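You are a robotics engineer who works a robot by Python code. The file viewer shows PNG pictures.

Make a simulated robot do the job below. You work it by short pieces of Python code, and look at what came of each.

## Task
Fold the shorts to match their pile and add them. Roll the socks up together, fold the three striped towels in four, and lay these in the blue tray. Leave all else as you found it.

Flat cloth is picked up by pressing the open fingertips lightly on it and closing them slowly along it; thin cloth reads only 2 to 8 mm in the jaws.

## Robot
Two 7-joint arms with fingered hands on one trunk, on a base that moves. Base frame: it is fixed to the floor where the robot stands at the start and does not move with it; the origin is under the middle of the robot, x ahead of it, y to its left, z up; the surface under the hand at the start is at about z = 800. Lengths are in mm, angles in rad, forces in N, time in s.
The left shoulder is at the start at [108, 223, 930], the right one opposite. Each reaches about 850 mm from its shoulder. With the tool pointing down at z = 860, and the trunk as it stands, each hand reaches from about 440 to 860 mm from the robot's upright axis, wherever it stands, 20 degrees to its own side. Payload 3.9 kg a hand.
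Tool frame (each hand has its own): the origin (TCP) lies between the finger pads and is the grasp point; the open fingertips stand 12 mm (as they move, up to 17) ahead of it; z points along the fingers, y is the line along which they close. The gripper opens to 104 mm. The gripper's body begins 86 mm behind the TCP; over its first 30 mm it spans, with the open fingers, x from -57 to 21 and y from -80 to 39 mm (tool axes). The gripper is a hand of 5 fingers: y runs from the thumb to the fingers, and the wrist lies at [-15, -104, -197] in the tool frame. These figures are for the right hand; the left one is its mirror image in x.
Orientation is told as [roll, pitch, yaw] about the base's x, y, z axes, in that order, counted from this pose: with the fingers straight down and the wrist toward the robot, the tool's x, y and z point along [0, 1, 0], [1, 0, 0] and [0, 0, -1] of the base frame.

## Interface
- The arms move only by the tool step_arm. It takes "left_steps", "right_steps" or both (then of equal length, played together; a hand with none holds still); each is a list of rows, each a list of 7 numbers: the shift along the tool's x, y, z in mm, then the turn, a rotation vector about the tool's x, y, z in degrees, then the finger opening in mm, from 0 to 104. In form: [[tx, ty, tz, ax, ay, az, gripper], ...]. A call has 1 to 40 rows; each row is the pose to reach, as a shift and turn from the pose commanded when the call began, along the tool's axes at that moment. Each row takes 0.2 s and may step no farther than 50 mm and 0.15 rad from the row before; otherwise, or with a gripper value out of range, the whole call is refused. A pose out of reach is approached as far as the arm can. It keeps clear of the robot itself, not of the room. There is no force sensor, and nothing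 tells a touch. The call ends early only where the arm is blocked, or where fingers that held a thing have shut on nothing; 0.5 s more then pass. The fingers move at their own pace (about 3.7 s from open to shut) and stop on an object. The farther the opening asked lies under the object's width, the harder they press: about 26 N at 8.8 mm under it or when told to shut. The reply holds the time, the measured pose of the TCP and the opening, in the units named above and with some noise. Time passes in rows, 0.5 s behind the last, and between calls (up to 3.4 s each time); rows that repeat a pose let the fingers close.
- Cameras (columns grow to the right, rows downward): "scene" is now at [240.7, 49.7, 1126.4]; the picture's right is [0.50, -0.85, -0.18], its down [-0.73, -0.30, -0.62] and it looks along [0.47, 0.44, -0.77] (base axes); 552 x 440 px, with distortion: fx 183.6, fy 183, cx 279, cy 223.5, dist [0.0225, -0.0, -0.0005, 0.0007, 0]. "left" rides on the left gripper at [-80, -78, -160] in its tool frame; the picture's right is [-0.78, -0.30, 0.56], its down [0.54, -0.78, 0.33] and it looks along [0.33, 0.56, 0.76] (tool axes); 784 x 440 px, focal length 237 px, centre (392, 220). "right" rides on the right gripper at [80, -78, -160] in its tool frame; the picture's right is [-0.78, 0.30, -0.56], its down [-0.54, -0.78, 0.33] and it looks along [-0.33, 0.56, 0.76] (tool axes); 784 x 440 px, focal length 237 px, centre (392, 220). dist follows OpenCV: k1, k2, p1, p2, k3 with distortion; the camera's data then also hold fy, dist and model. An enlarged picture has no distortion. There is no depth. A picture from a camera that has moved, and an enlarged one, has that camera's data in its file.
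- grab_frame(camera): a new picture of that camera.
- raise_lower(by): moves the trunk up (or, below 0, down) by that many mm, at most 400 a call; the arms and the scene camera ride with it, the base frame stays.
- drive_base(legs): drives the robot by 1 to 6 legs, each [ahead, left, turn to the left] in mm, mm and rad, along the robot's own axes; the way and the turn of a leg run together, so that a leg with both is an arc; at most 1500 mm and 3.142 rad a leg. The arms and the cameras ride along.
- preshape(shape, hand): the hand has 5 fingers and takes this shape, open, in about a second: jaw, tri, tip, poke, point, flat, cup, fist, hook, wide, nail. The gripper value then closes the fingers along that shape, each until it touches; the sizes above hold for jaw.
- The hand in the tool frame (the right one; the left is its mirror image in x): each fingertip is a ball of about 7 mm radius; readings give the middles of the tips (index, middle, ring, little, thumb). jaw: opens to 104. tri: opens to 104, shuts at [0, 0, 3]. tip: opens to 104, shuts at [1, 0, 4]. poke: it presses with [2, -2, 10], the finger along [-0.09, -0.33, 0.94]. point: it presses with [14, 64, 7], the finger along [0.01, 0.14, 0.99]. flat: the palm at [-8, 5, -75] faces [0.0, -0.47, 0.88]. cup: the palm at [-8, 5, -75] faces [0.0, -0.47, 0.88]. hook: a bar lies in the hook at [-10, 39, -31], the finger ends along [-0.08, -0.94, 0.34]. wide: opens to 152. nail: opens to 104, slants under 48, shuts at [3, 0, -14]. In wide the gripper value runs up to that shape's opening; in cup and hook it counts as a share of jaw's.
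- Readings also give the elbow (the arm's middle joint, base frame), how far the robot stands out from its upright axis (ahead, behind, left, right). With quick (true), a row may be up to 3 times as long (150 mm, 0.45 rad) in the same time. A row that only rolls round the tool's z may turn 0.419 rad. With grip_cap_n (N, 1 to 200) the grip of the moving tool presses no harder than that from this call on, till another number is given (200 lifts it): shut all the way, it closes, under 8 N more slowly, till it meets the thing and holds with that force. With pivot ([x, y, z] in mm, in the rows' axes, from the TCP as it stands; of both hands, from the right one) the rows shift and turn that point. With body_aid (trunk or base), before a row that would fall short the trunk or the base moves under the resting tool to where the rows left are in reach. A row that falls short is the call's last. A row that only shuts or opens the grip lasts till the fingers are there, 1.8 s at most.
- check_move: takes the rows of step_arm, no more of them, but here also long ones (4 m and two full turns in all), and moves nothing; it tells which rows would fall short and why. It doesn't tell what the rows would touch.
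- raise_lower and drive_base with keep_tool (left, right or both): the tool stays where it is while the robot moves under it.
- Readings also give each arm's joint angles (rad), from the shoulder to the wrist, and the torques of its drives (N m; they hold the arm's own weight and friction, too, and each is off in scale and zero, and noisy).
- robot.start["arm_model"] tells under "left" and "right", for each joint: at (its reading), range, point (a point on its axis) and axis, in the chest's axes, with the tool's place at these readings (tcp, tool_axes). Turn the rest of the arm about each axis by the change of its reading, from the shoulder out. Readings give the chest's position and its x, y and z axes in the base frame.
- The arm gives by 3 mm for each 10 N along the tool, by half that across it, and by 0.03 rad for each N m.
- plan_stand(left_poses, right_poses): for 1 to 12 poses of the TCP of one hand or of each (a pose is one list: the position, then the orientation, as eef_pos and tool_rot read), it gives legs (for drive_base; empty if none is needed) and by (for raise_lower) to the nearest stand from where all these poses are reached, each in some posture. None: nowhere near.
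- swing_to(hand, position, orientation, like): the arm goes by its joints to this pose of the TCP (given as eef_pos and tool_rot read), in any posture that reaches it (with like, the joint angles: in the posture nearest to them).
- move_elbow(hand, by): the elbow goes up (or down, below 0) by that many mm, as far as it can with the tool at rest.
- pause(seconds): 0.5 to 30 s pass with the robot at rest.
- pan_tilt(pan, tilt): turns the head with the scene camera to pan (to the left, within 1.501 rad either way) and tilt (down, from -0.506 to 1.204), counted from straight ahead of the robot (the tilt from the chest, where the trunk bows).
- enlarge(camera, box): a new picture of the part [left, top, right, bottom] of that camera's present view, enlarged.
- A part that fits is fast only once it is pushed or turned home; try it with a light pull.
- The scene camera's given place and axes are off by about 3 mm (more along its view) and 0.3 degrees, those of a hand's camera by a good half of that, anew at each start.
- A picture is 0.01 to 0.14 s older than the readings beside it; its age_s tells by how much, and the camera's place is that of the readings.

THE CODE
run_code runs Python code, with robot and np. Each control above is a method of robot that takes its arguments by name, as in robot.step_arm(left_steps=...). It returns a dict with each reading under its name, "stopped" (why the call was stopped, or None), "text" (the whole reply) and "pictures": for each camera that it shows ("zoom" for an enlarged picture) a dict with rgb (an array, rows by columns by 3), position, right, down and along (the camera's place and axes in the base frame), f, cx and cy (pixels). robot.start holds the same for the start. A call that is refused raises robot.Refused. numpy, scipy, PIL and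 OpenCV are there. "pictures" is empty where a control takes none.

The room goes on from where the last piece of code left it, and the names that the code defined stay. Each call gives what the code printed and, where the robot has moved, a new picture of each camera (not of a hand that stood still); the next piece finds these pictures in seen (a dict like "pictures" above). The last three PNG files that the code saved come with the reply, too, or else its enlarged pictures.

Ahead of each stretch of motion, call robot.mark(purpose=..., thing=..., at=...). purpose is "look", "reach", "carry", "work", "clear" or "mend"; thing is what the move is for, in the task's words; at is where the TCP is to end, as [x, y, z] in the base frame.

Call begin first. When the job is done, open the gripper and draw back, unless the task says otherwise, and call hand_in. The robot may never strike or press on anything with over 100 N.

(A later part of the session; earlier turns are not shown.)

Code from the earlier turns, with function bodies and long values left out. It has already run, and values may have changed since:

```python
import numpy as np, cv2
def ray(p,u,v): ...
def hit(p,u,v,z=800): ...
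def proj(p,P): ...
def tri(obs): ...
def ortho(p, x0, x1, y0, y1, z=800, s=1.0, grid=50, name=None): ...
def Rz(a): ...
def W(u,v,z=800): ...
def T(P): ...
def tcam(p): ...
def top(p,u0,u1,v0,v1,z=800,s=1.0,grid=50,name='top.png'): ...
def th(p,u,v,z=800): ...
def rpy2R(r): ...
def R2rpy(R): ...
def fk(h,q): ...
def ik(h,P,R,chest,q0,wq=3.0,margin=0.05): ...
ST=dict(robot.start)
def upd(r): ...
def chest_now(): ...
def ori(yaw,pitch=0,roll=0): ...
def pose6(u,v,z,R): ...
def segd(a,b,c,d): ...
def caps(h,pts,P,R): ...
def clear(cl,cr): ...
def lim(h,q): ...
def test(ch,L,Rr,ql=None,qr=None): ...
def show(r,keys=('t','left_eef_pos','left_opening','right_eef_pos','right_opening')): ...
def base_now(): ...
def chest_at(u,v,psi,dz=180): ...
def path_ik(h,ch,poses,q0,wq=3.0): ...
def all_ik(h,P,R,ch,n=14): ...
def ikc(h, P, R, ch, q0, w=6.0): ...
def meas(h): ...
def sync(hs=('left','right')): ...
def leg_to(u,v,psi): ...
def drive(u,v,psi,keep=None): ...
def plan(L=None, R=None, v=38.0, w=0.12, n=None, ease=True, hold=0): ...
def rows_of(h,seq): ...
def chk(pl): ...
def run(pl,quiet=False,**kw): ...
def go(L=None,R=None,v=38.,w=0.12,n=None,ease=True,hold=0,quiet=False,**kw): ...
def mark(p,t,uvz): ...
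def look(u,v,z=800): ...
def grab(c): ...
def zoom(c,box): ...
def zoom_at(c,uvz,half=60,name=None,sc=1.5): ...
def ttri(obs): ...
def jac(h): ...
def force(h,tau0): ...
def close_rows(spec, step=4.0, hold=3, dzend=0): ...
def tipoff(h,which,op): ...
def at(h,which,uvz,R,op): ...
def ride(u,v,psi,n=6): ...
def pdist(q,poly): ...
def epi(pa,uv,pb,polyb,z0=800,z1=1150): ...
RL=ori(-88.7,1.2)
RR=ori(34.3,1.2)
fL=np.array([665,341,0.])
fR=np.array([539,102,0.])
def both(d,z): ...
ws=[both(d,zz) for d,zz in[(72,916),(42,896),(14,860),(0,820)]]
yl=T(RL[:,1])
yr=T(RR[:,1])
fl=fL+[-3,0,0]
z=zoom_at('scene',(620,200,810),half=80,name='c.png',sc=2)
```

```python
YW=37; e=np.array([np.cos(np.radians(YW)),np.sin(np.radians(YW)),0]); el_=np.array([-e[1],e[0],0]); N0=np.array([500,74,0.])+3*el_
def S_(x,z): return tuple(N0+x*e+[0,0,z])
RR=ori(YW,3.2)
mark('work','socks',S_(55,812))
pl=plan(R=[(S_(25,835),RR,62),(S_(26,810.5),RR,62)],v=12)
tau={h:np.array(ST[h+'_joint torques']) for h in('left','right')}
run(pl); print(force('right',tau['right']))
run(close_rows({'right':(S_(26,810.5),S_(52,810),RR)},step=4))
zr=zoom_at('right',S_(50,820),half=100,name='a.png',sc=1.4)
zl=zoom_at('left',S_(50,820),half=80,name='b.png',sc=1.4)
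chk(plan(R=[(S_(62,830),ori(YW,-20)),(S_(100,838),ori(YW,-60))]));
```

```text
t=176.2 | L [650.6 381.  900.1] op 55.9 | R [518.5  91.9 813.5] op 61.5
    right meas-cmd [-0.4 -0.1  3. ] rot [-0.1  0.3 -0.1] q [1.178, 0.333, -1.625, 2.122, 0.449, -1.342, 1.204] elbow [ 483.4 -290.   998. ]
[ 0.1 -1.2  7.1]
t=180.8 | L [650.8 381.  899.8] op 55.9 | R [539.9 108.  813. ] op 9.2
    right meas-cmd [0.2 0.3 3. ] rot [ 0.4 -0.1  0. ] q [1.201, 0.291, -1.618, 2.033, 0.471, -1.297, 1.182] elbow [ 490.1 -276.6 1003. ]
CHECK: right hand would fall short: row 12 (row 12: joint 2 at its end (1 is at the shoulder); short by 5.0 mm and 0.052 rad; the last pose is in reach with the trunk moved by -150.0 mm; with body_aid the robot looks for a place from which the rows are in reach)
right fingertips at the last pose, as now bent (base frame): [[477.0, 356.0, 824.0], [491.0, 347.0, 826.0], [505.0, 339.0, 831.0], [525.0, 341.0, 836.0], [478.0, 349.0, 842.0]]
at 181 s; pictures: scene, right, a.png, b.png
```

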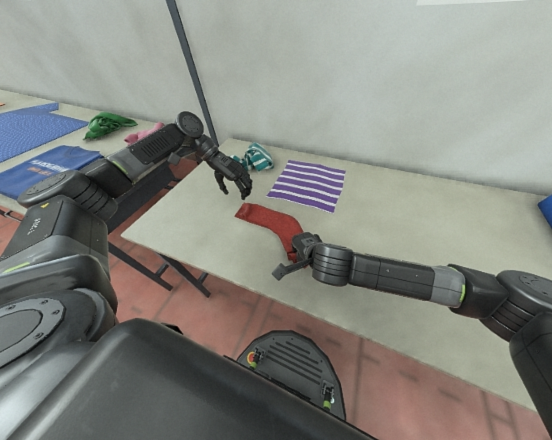

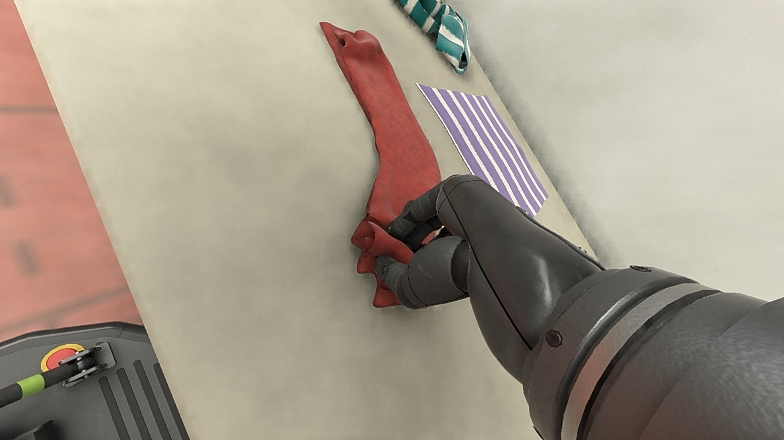

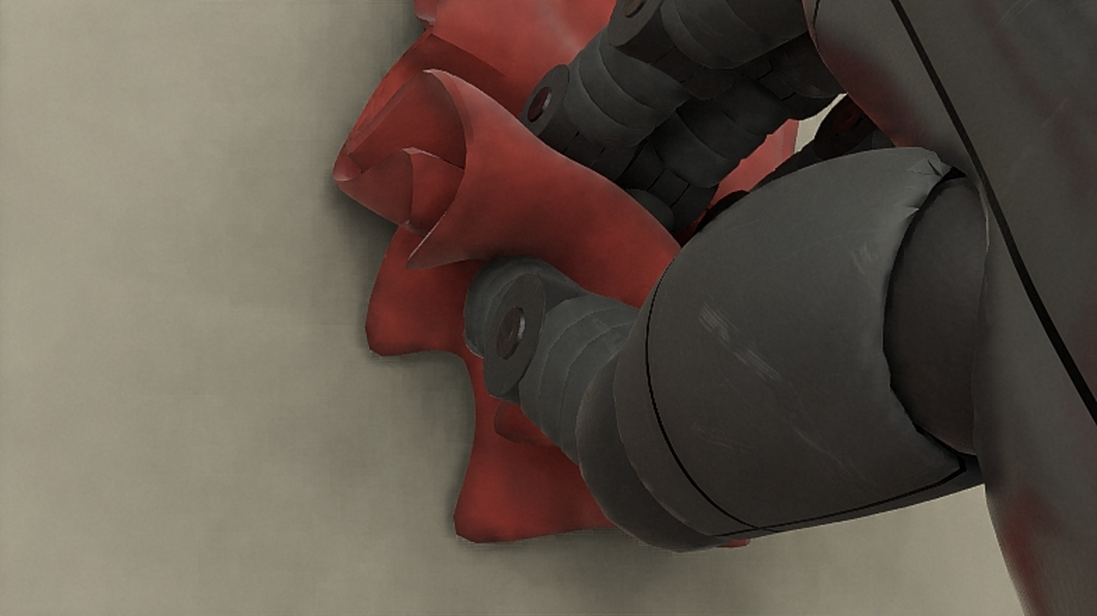

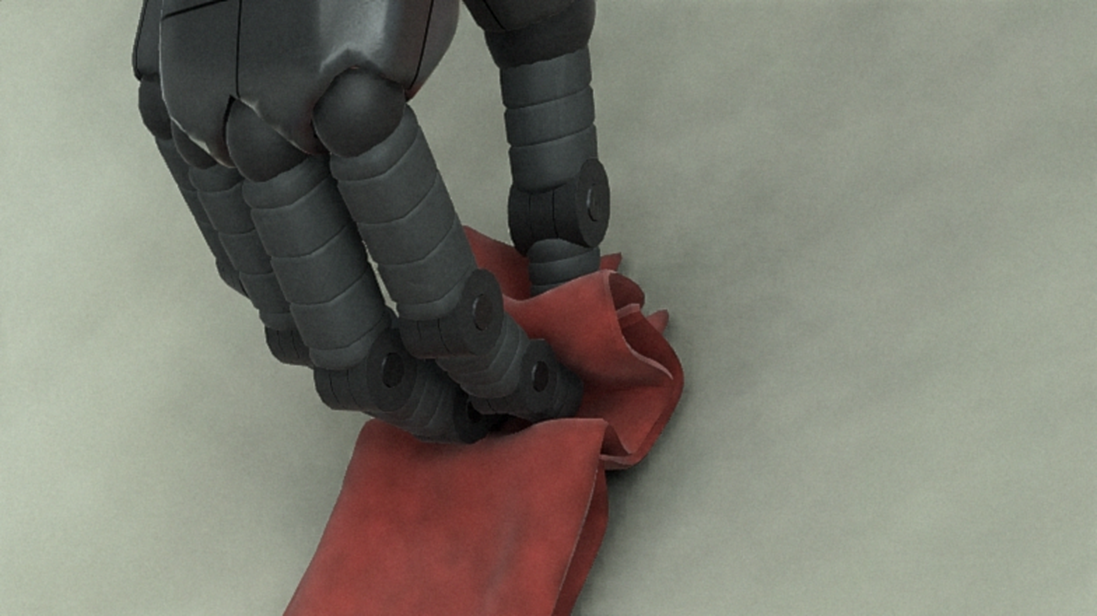

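```python
tests=[((540,108,830),37,45),((580,135,838),37,-60),((650,190,835),55,45),((660,200,840),60,-55),((665,260,840),90,45),((665,370,840),90,-50)]
for u,v,psi in[(150,150,0),(150,250,0),(150,330,0),(180,250,0),(150,200,20),(150,250,-15)]:
    ch=chest_at(u,v,psi); q=ST['right_joint angles']; o=[]
    for P,yw,pt in tests:
        q,er,p=ikc('right',W(*P),ori(yw,pt),ch,q); o.append((round(er),round(lim('right',q),2),int(p[3][2])))
    print(u,v,psi,o)
```

```text
150 150 0 [(0, 0.3, 885), (0, 0.29, 1097), (0, 0.79, 904), (27, 0.03, 1086), (52, 0.03, 1012), (114, 0.03, 1089)]
150 250 0 [(0, 0.31, 959), (0, 0.35, 1114), (0, 0.76, 969), (0, 0.14, 1100), (0, 0.88, 970), (46, 0.03, 1086)]
150 330 0 [(0, 0.3, 1073), (62, 0.03, 1022), (0, 0.81, 984), (0, 0.11, 1119), (0, 0.91, 981), (1, 0.07, 1093)]
180 250 0 [(0, 0.24, 963), (0, 0.38, 1120), (0, 0.65, 965), (0, 0.34, 1103), (0, 0.7, 883), (32, 0.03, 1083)]
150 200 20 [(0, 0.14, 1043), (45, 0.03, 1226), (25, 0.03, 1219), (106, 0.03, 1228), (51, 0.03, 1220), (217, 0.03, 1231)]
150 250 -15 [(0, 0.46, 913), (0, 0.22, 1092), (0, 0.69, 865), (38, 0.03, 1084), (0, 0.35, 951), (113, 0.03, 1081)]
at 181 s; pictures: none, as the robot has not moved
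```

```python
go(R=[(S_(56,826),ori(YW,-8)),(S_(75,842),ori(YW,-30))],v=8,w=0.1)
zr=zoom_at('right',S_(70,830),half=110,name='a.png',sc=1.4)
zl=zoom_at('left',S_(70,830),half=80,name='b.png',sc=1.4)
drive(180,250,0,keep='both')
look(600,170); sync()
```

```text
t=183.1 | L [651.1 381.2 899.6] op 55.9 | R [557.6 122.1 842.7] op 4.4
    right meas-cmd [-0.5  0.5  0.7] rot [0.3 0.  0.1] q [1.374, 0.014, -1.482, 1.491, 1.208, -1.539, 0.808] elbow [ 518.3 -186.4 1055. ]
t=188.6 | L [651.  377.3 900.4] op 55.9 | R [558.5 118.6 842.1] op 4.4
base [185.3 242.8  -0.1]
at 190 s; pictures: scene, right, left, a.png, b.png
```

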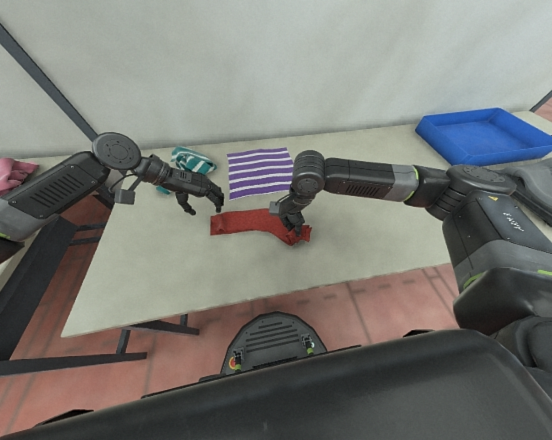

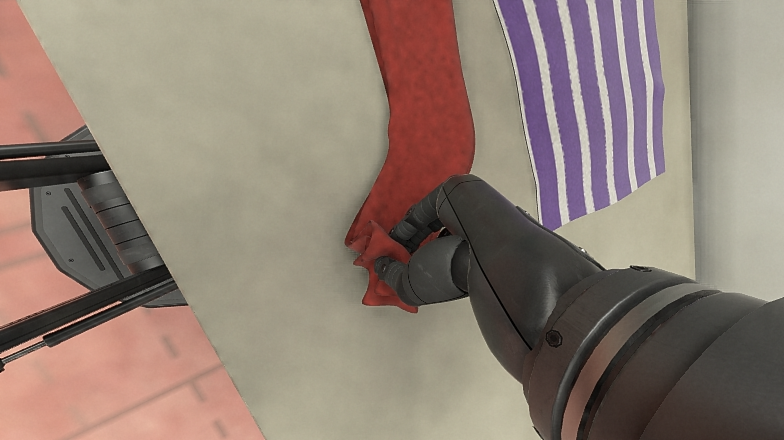

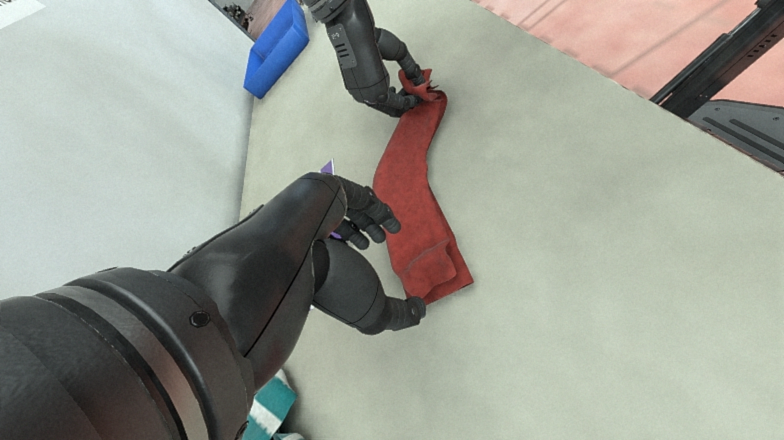

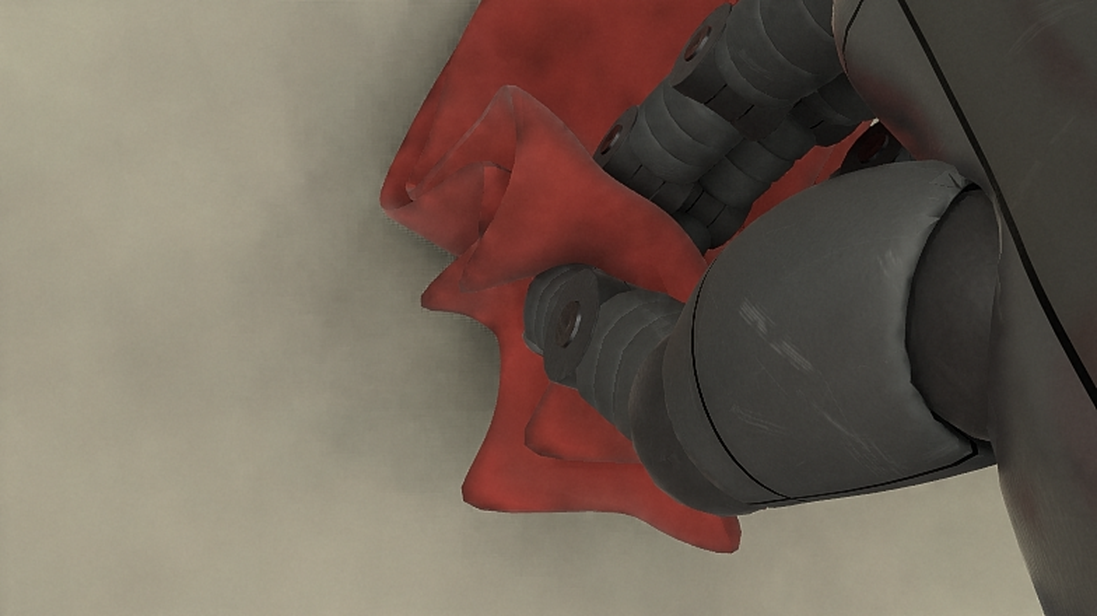

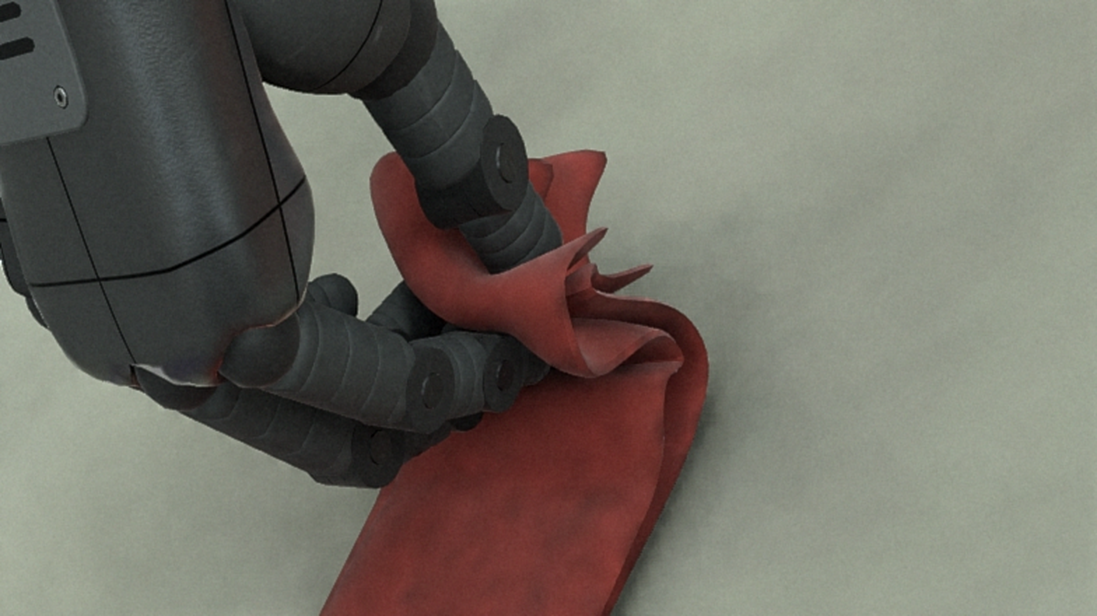

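```python
Ra=ori(YW,-58)
pl=plan(R=[(S_(100,846),ori(YW,-48)),(S_(122,842),Ra)],v=8,w=0.1)
c=chk(pl)
if 'short' not in c['text']:
    run(pl)
    zl=zoom_at('left',S_(110,830),half=80,name='b.png',sc=1.4)
    ws=[at('right','thumb',S_(x,zz),ori(YW,pt),op) for x,zz,pt,op in[(118,848,-40,16),(118,836,-18,40),(118,828,0,60)]]
    pl=plan(R=ws,v=7,w=0.09)
    c=chk(pl)
    if 'short' not in c['text']:
        run(pl)
        zr=zoom_at('right',S_(120,820),half=120,name='a.png',sc=1.4)
        zl=zoom_at('left',S_(120,820),half=80,name='c.png',sc=1.4)
```

```text
CHECK: every row is in reach
right fingertips at the last pose, as now bent (base frame): [[491.0, 374.0, 829.0], [502.0, 366.0, 832.0], [515.0, 357.0, 837.0], [535.0, 360.0, 842.0], [488.0, 368.0, 845.0]]
t=192.1 | L [650.8 378.2 900.3] op 55.9 | R [595.6 150.5 842.1] op 4.2
    right meas-cmd [-0.   0.7  0.1] rot [ 0.1  0.  -0.1] q [1.431, 0.272, -1.569, 1.318, 1.534, -1.801, 0.415] elbow [ 525.2  -46.1 1072. ]
CHECK: every row is in reach
right fingertips at the last pose, as now bent (base frame): [[513.0, 410.0, 827.0], [522.0, 401.0, 828.0], [533.0, 388.0, 830.0], [548.0, 383.0, 843.0], [504.0, 396.0, 830.0]]
t=197.6 | L [650.8 377.7 900.3] op 55.9 | R [622.5 169.9 830.5] op 58.6
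    right meas-cmd [ 0.1 -0.  -0.3] rot [-0.   0.   0.2] q [1.239, 0.764, -1.475, 2.058, 0.806, -1.038, 0.754] elbow [ 442.2 -189.2 1043. ]
at 198 s; pictures: scene, right, b.png, a.png, c.png
```

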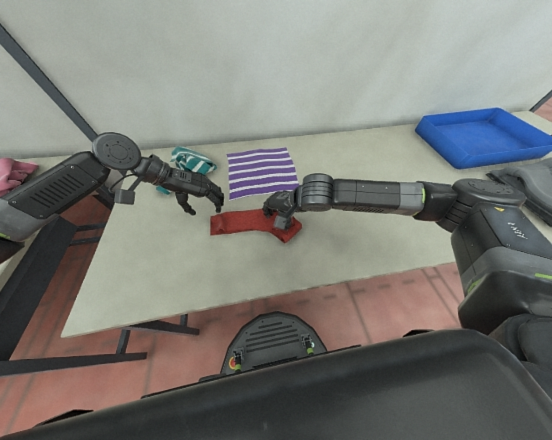

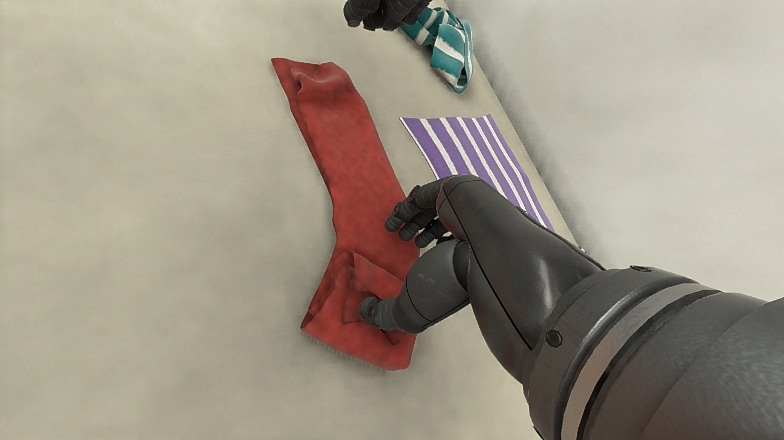

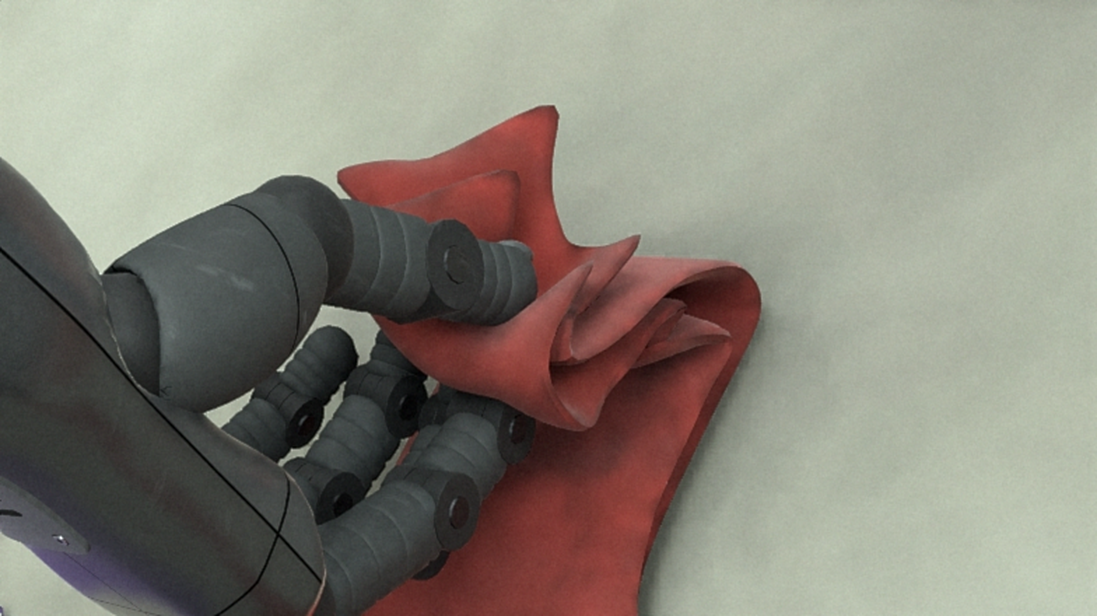

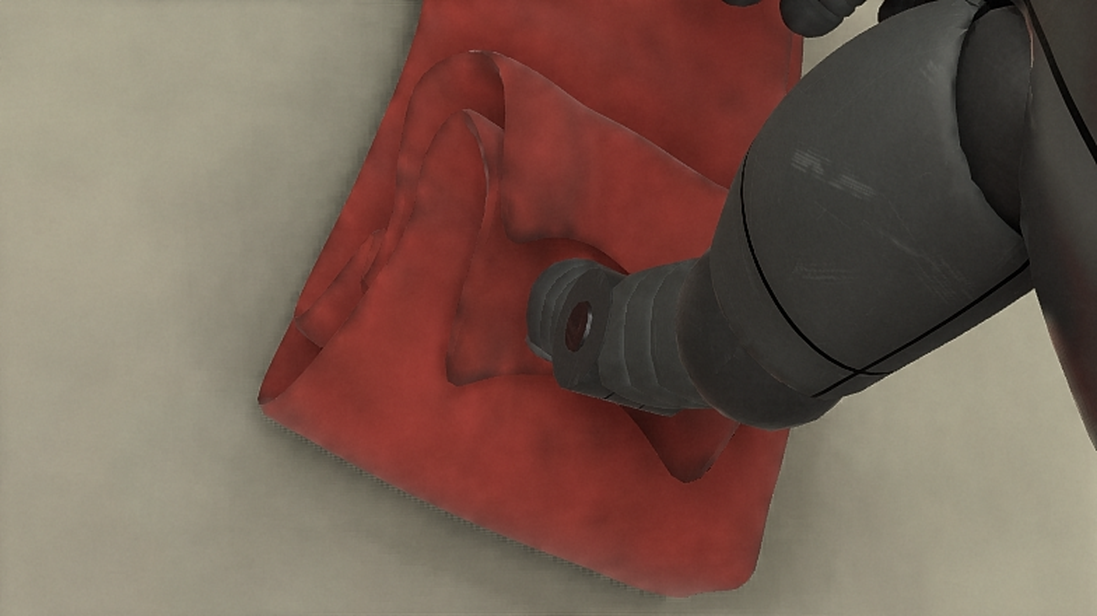

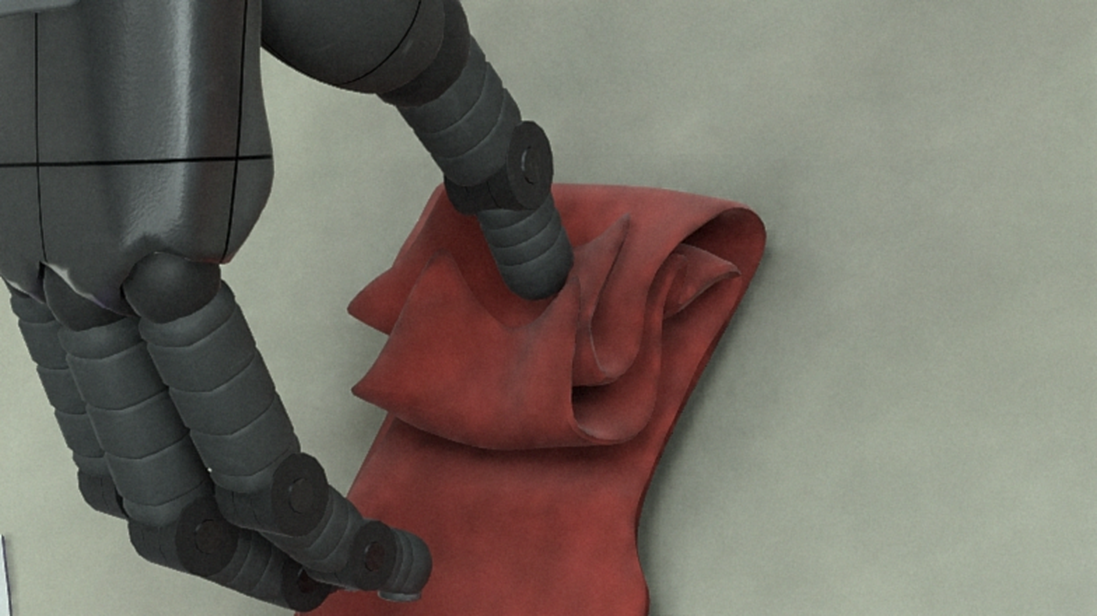

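```python
def sx(P): P=np.array(P)-N0; return np.round([P@e,P@el_,P[2]],1)
f=1.4
for nm,a,b in[('rear left',(262,403),(764,235)),('crest left',(480,51),(600,441)),('lower toe spike',(453,384),(627,216)),('inner fold',(298,320),(738,272))]:
    P,er=ttri([(zr,a[0]/f,a[1]/f),(zl,b[0]/f,b[1]/f)]); print(nm,P,sx(P),er)
print(sx(th(zr,700/f,595/f,812)),sx(th(zr,755/f,570/f,815)))
top(grab('right'),480,760,40,440,z=812,s=2.5,name='c.png');
```

```text
rear left [550.1 159.5 809.1] [ 91.5  35.1 809.1] [0.6 0.6]
crest left [600.  193.4 822.1] [151.8  32.1 822.1] [1.2 1.2]
lower toe spike [570.7 149.9 828.1] [102.1  15.1 828.1] [0.3 0.3]
inner fold [558.7 167.9 812.5] [103.4  36.7 812.5] [0.5 0.5]
[ 91. -49. 812.] [ 97.6 -57.  815. ]
at 198 s; pictures: c.png
```

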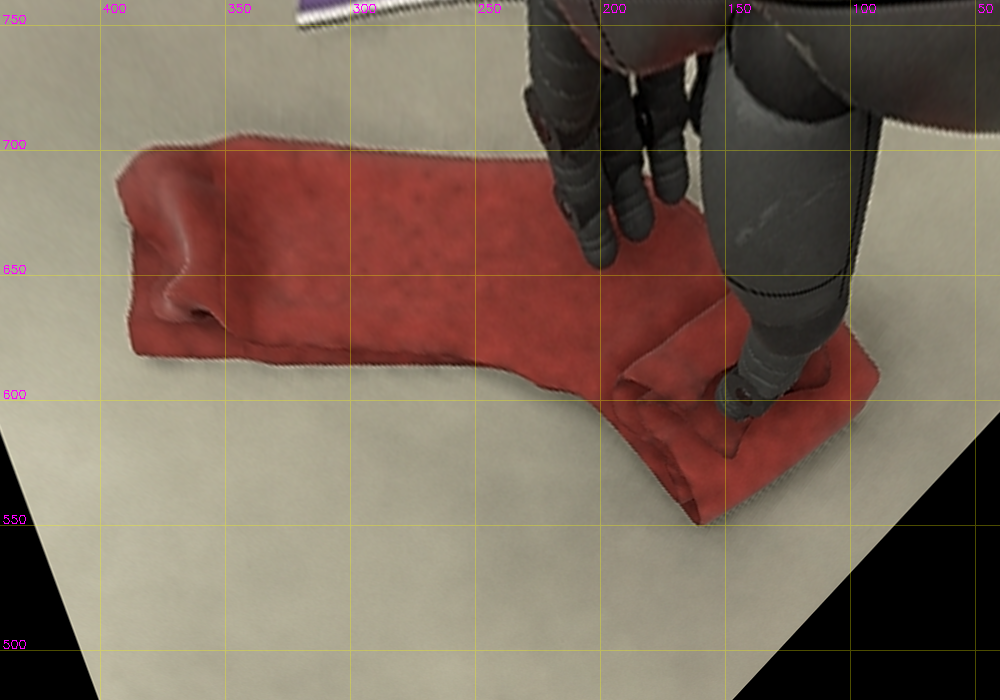

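```python
def span(C,yaw,th_xz,fi_xz,h='right',lat=0):
    # hand pose from the wanted thumb-tip and fingertip middles, given as (along, z) from C
    d=np.array([np.cos(np.radians(yaw)),np.sin(np.radians(yaw)),0]); l=np.array([-d[1],d[0],0])
    dx,dz=fi_xz[0]-th_xz[0],fi_xz[1]-th_xz[1]; D=np.hypot(dx,dz); op=float(np.clip(D-14.5,0,104))
    R=ori(yaw,np.degrees(np.arctan2(dz,dx)+np.arctan2(1.3,D)))
    return at(h,'thumb',np.array([C[0],C[1],0])+d*th_xz[0]+l*lat+[0,0,th_xz[1]],R,op)
C=(600.8,141.2); Y=47
mark('work','socks',(620,165,830))
ws=[span(C,42,(-8,852),(62,852),lat=4),span(C,Y,(-48,845),(48,845),lat=4),span(C,Y,(-46,806),(44,810),lat=4)]
go(R=ws,v=14)
zr=zoom_at('right',(600,141,815),half=130,name='a.png',sc=1.2)
ws=[span(C,Y,t,(44,810),lat=4) for t in[(-24,806.5),(-14,824),(0,838)]]
go(R=ws,v=4.5,w=0.07,hold=1)
zr=zoom_at('right',(610,155,825),half=130,name='b.png',sc=1.4)
zl=zoom_at('left',(610,155,825),half=80,name='c.png',sc=1.4)
```

```text
t=199.9 | L [650.5 377.6 900.6] op 55.9 | R [597.4 143.3 813.4] op 75.0
    right meas-cmd [0.2 0.  1.9] rot [-0.  -0.1  0.1] q [1.166, 0.918, -1.485, 2.115, 0.843, -0.831, 0.524] elbow [ 402.4 -224.5 1043. ]
t=203.5 | L [650.6 377.9 900.4] op 55.9 | R [614.1 161.8 827.4] op 37.4
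    right meas-cmd [-0.2  0.3  0.6] rot [-0.  -0.2 -0.1] q [1.435, 0.489, -1.569, 1.684, 1.337, -1.401, 0.386] elbow [ 503.2 -113.9 1077. ]
at 204 s; pictures: scene, right, a.png, b.png, c.png
```

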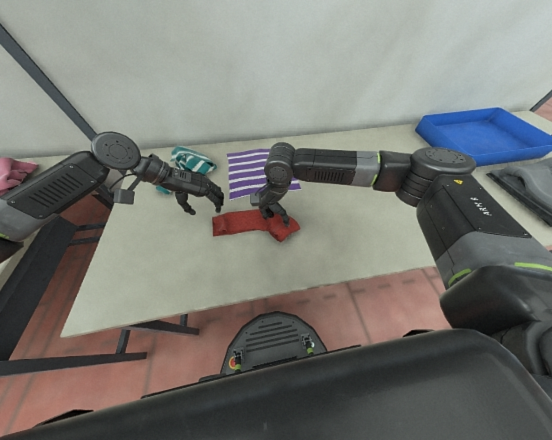

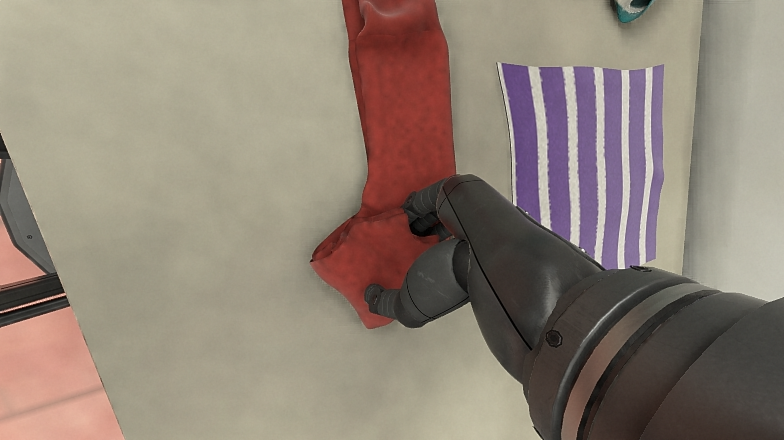

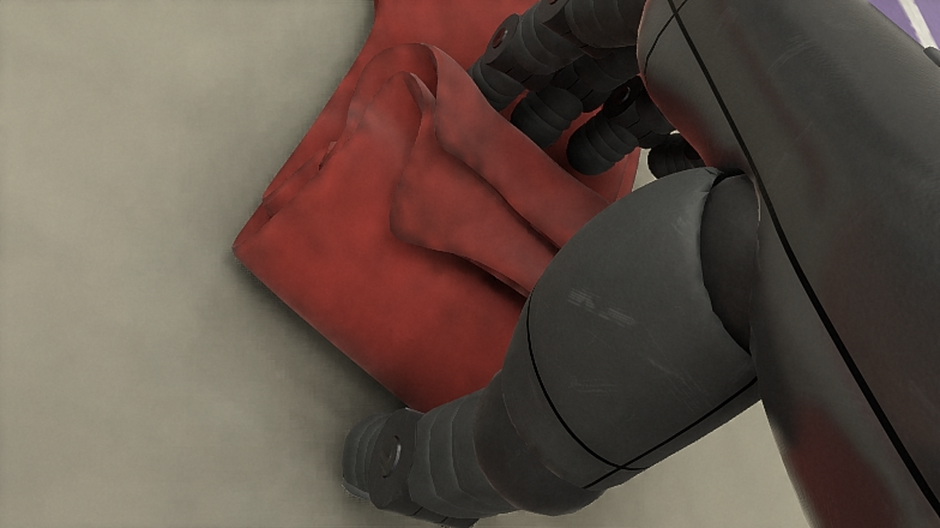

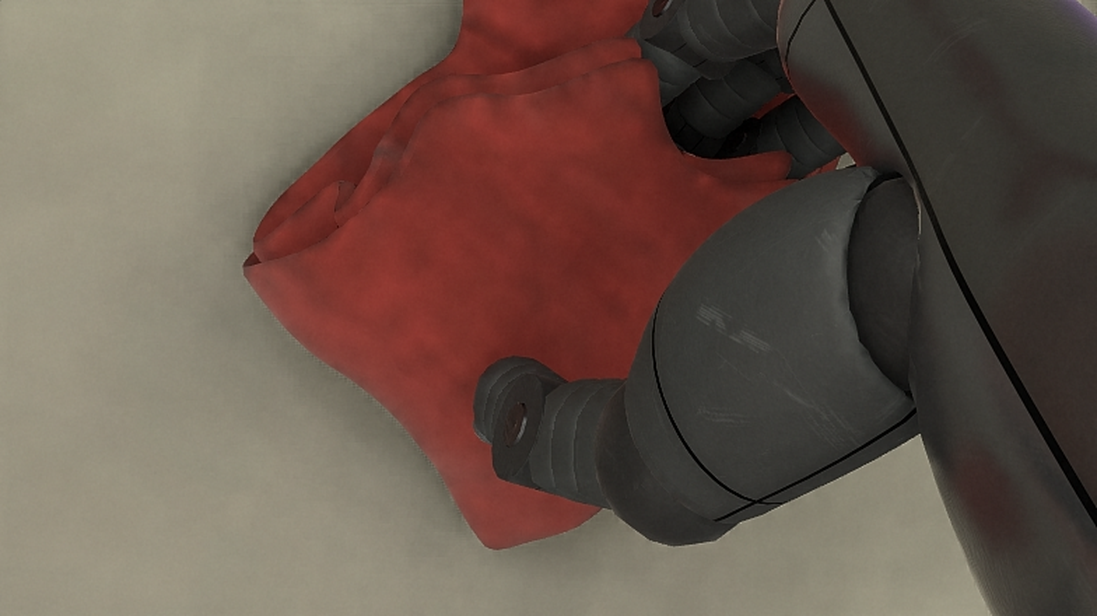

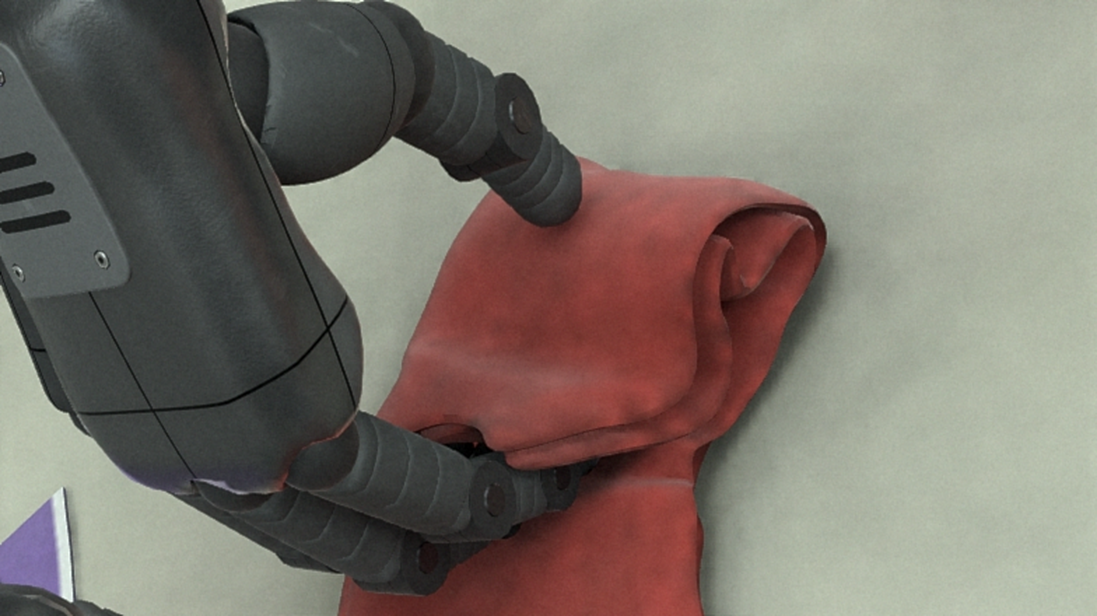

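```python
ws=[span(C,Y,(22,850),(76,822),lat=4),span(C,44,(20,868),(72,858),lat=4),span(C,40,(-30,858),(22,860),lat=4)]
go(R=ws,v=13,w=0.11)
zr=zoom_at('right',(610,150,815),half=130,name='b.png',sc=1.4)
zl=zoom_at('left',(610,150,815),half=80,name='c.png',sc=1.4)
top(grab('right'),480,760,40,440,z=814,s=2.5,name='a.png');
```

```text
t=207.0 | L [650.7 377.3 900.4] op 55.9 | R [594.9 142.5 862.8] op 38.6
    right meas-cmd [-0.3  0.8  0.3] rot [-0.   0.2  0. ] q [1.262, 0.93, -1.452, 2.22, 0.845, -0.983, 0.714] elbow [ 407.6 -227.8 1064. ]
at 207 s; pictures: scene, right, b.png, c.png, a.png
```

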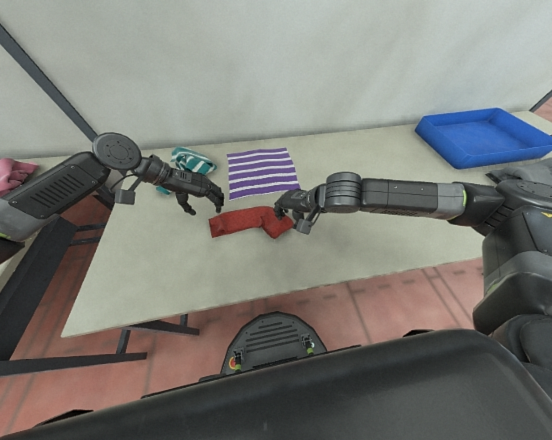

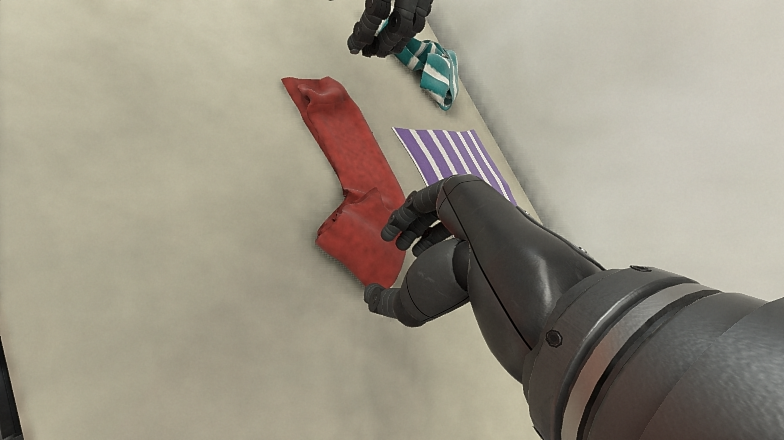

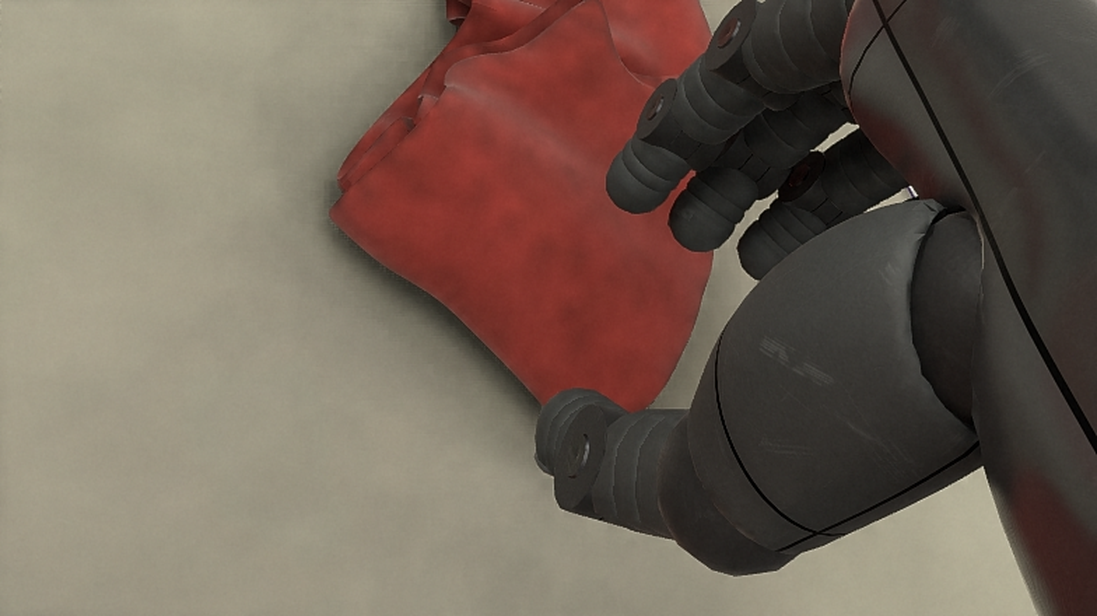

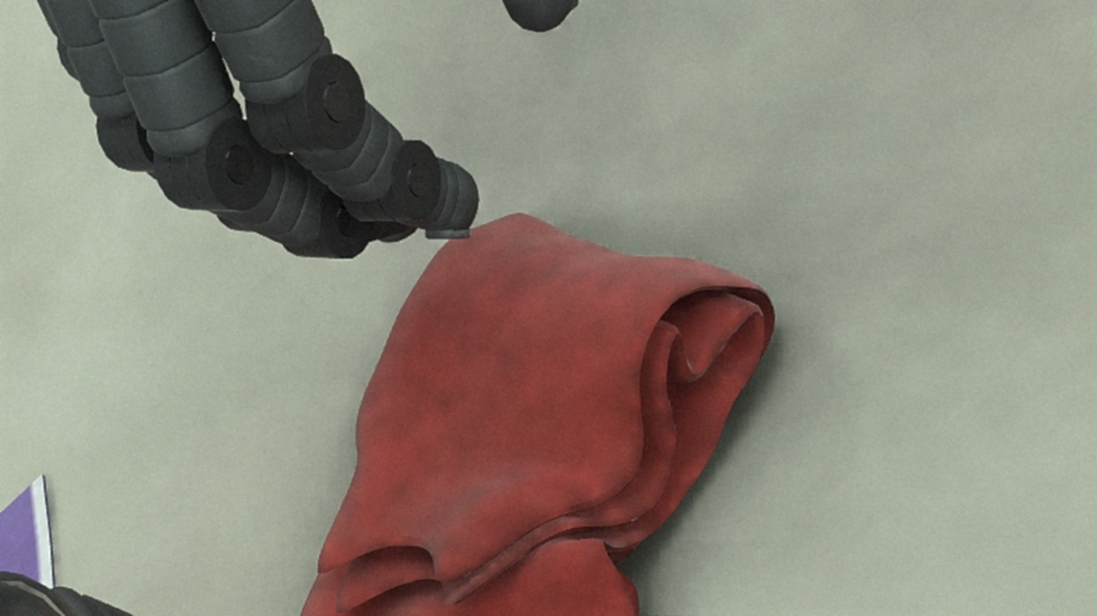

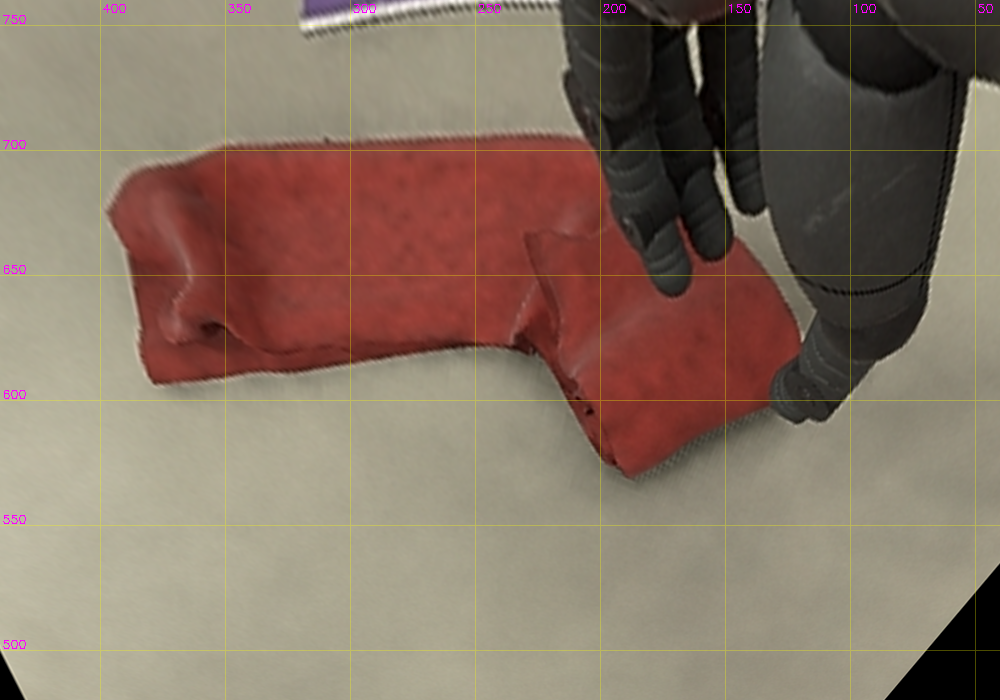

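```python
def Q(C,yaw,x,z,lat=0):
    d=np.array([np.cos(np.radians(yaw)),np.sin(np.radians(yaw)),0]); l=np.array([-d[1],d[0],0]); return tuple(np.array([C[0],C[1],0])+d*x+l*lat+[0,0,z])
C=(588,153); Y=32
w=span(C,Y,(-12,806.5),(38,811.5),lat=3)
go(R=[span(C,Y,(-13,835),(38,840),lat=3),w],v=11)
a=np.array(w[0]); b=np.array(Q(C,Y,24,a[2]-1,3))
run(close_rows({'right':(a,b,w[1])},step=4))
zl=zoom_at('left',(610,165,820),half=80,name='a.png',sc=1.4)
go(R=[(Q(C,Y,30,835,3),ori(Y,-5)),(Q(C,Y,62,872,6),ori(Y+6,-25))],v=10,w=0.1)
zr=zoom_at('right',(640,190,840),half=150,name='b.png',sc=1.4)
zl=zoom_at('left',(640,190,840),half=90,name='c.png',sc=1.4)
```

```text
t=209.1 | L [650.4 377.8 900.5] op 55.9 | R [597.6 163.5 815.3] op 36.5
    right meas-cmd [0.3 1.2 2.8] rot [ 0.2 -0.3  0.2] q [1.107, 0.843, -1.487, 2.199, 0.475, -1.014, 0.984] elbow [ 411.7 -207.8 1022. ]
t=212.5 | L [650.3 377.5 900.6] op 55.9 | R [607.3 169.3 816. ] op 10.1
    right meas-cmd [0.5 1.  4.5] rot [ 0.3 -0.3  0.2] q [1.114, 0.815, -1.48, 2.166, 0.487, -1.012, 0.974] elbow [ 418.4 -201.9 1020. ]
t=216.3 | L [650.8 378.  900.3] op 55.9 | R [637.3 191.2 872.3] op 3.6
    right meas-cmd [-0.1  0.2  0.3] rot [0.1 0.1 0.2] q [1.461, 0.456, -1.466, 1.677, 1.307, -1.433, 0.545] elbow [ 509.7 -103.6 1087. ]
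at 216 s; pictures: scene, right, a.png, b.png, c.png
```

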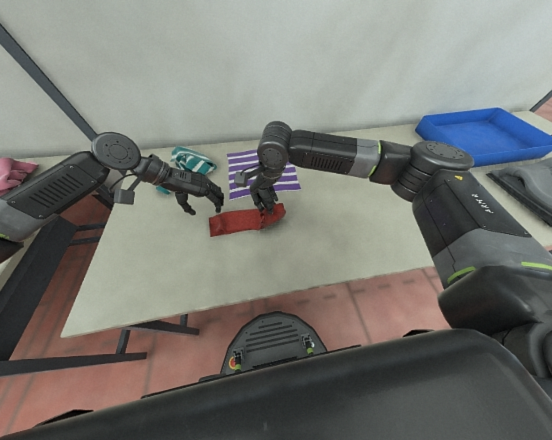

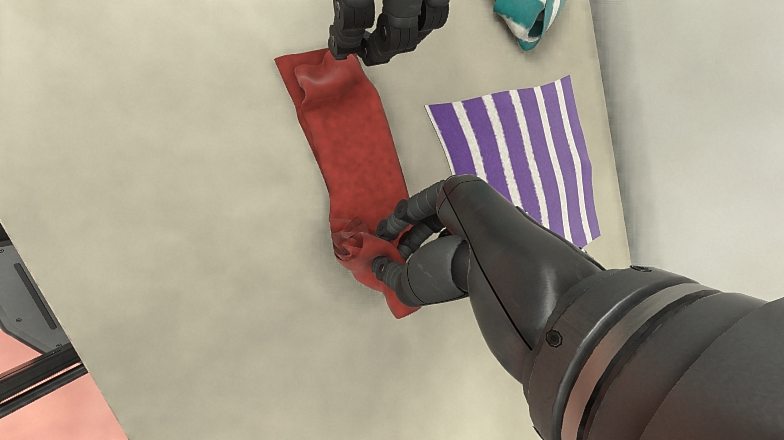

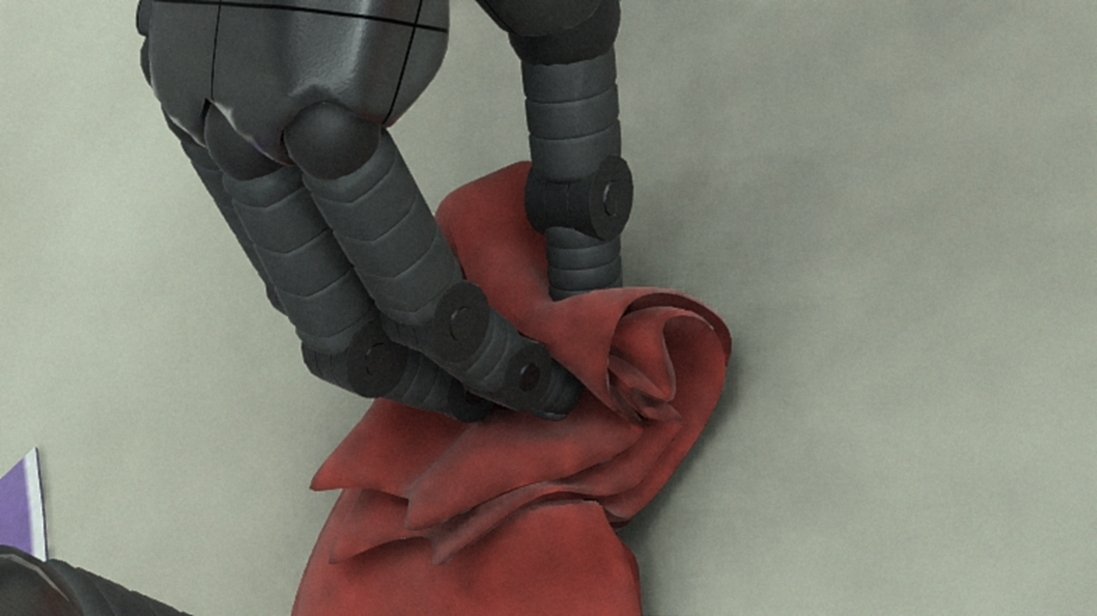

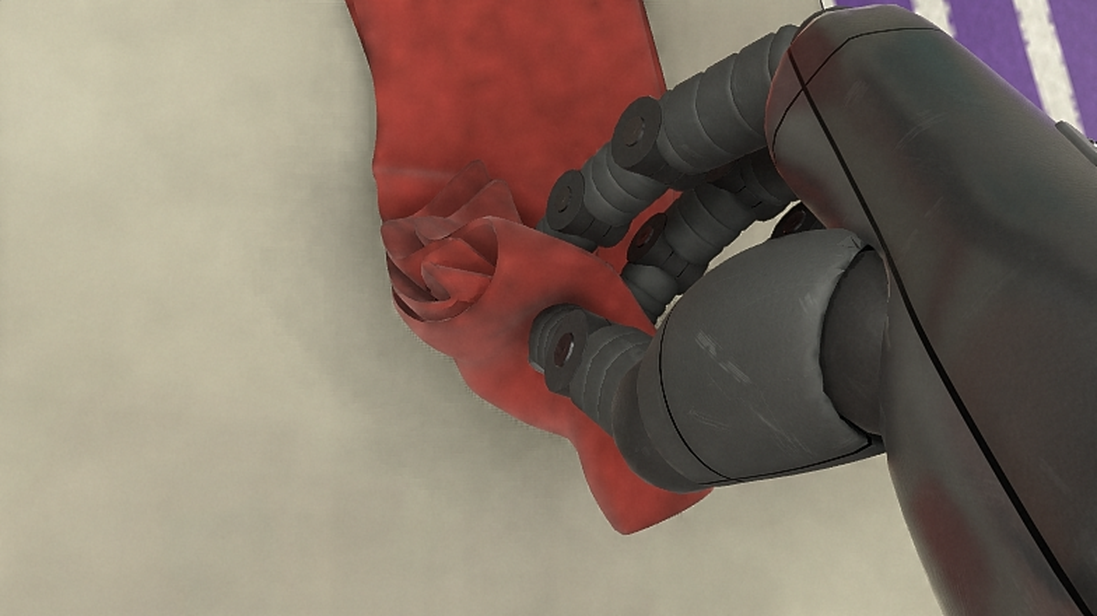

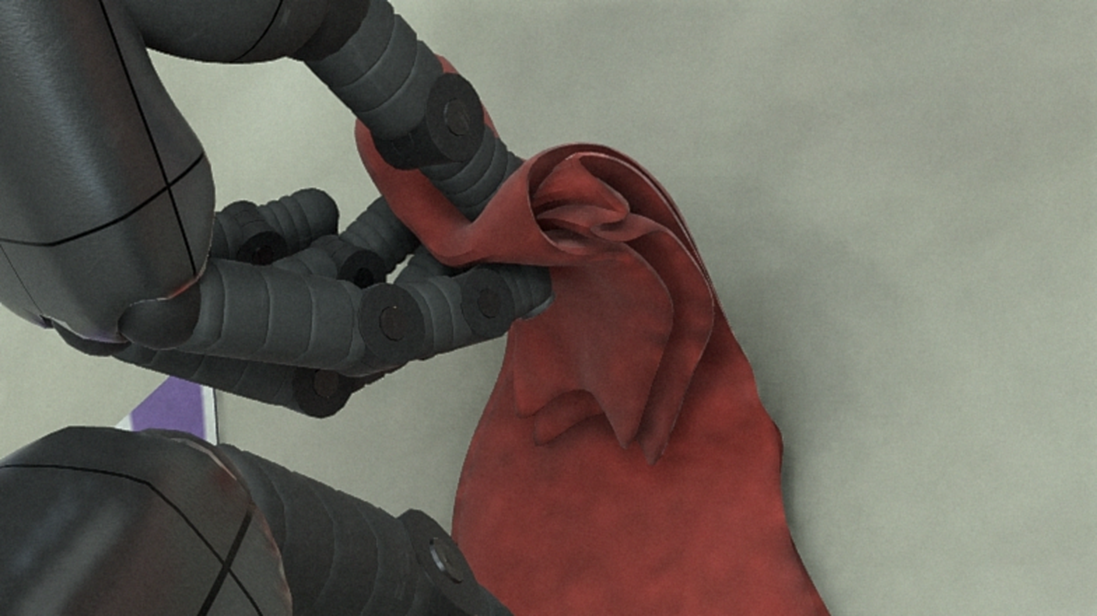

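```python
f=1.4
for nm,a,b in[('outer toe',(497,180),(627,447)),('inner toe',(478,162),(652,463)),('crest left',(495,220),(528,160)),('inner bend',(373,165),(780,435))]:
    P,er=ttri([(zr,a[0]/f,a[1]/f),(zl,b[0]/f,b[1]/f)]); print(nm,P,er)
print(th(zl,520/f,415/f,825),th(zl,538/f,443/f,820))
top(grab('right'),480,760,40,440,z=808,s=2.5,name='a.png');
```

```text
outer toe [641.6 224.4 824.4] [0.1 0.1]
inner toe [638.7 230.4 821.5] [0.2 0.2]
crest left [616.5 227.5 902.3] [3.2 3.2]
inner bend [612.5 238.1 812.8] [1.1 1.1]
[663.3 194.2 825. ] [663.5 200.7 820. ]
at 216 s; pictures: a.png
```

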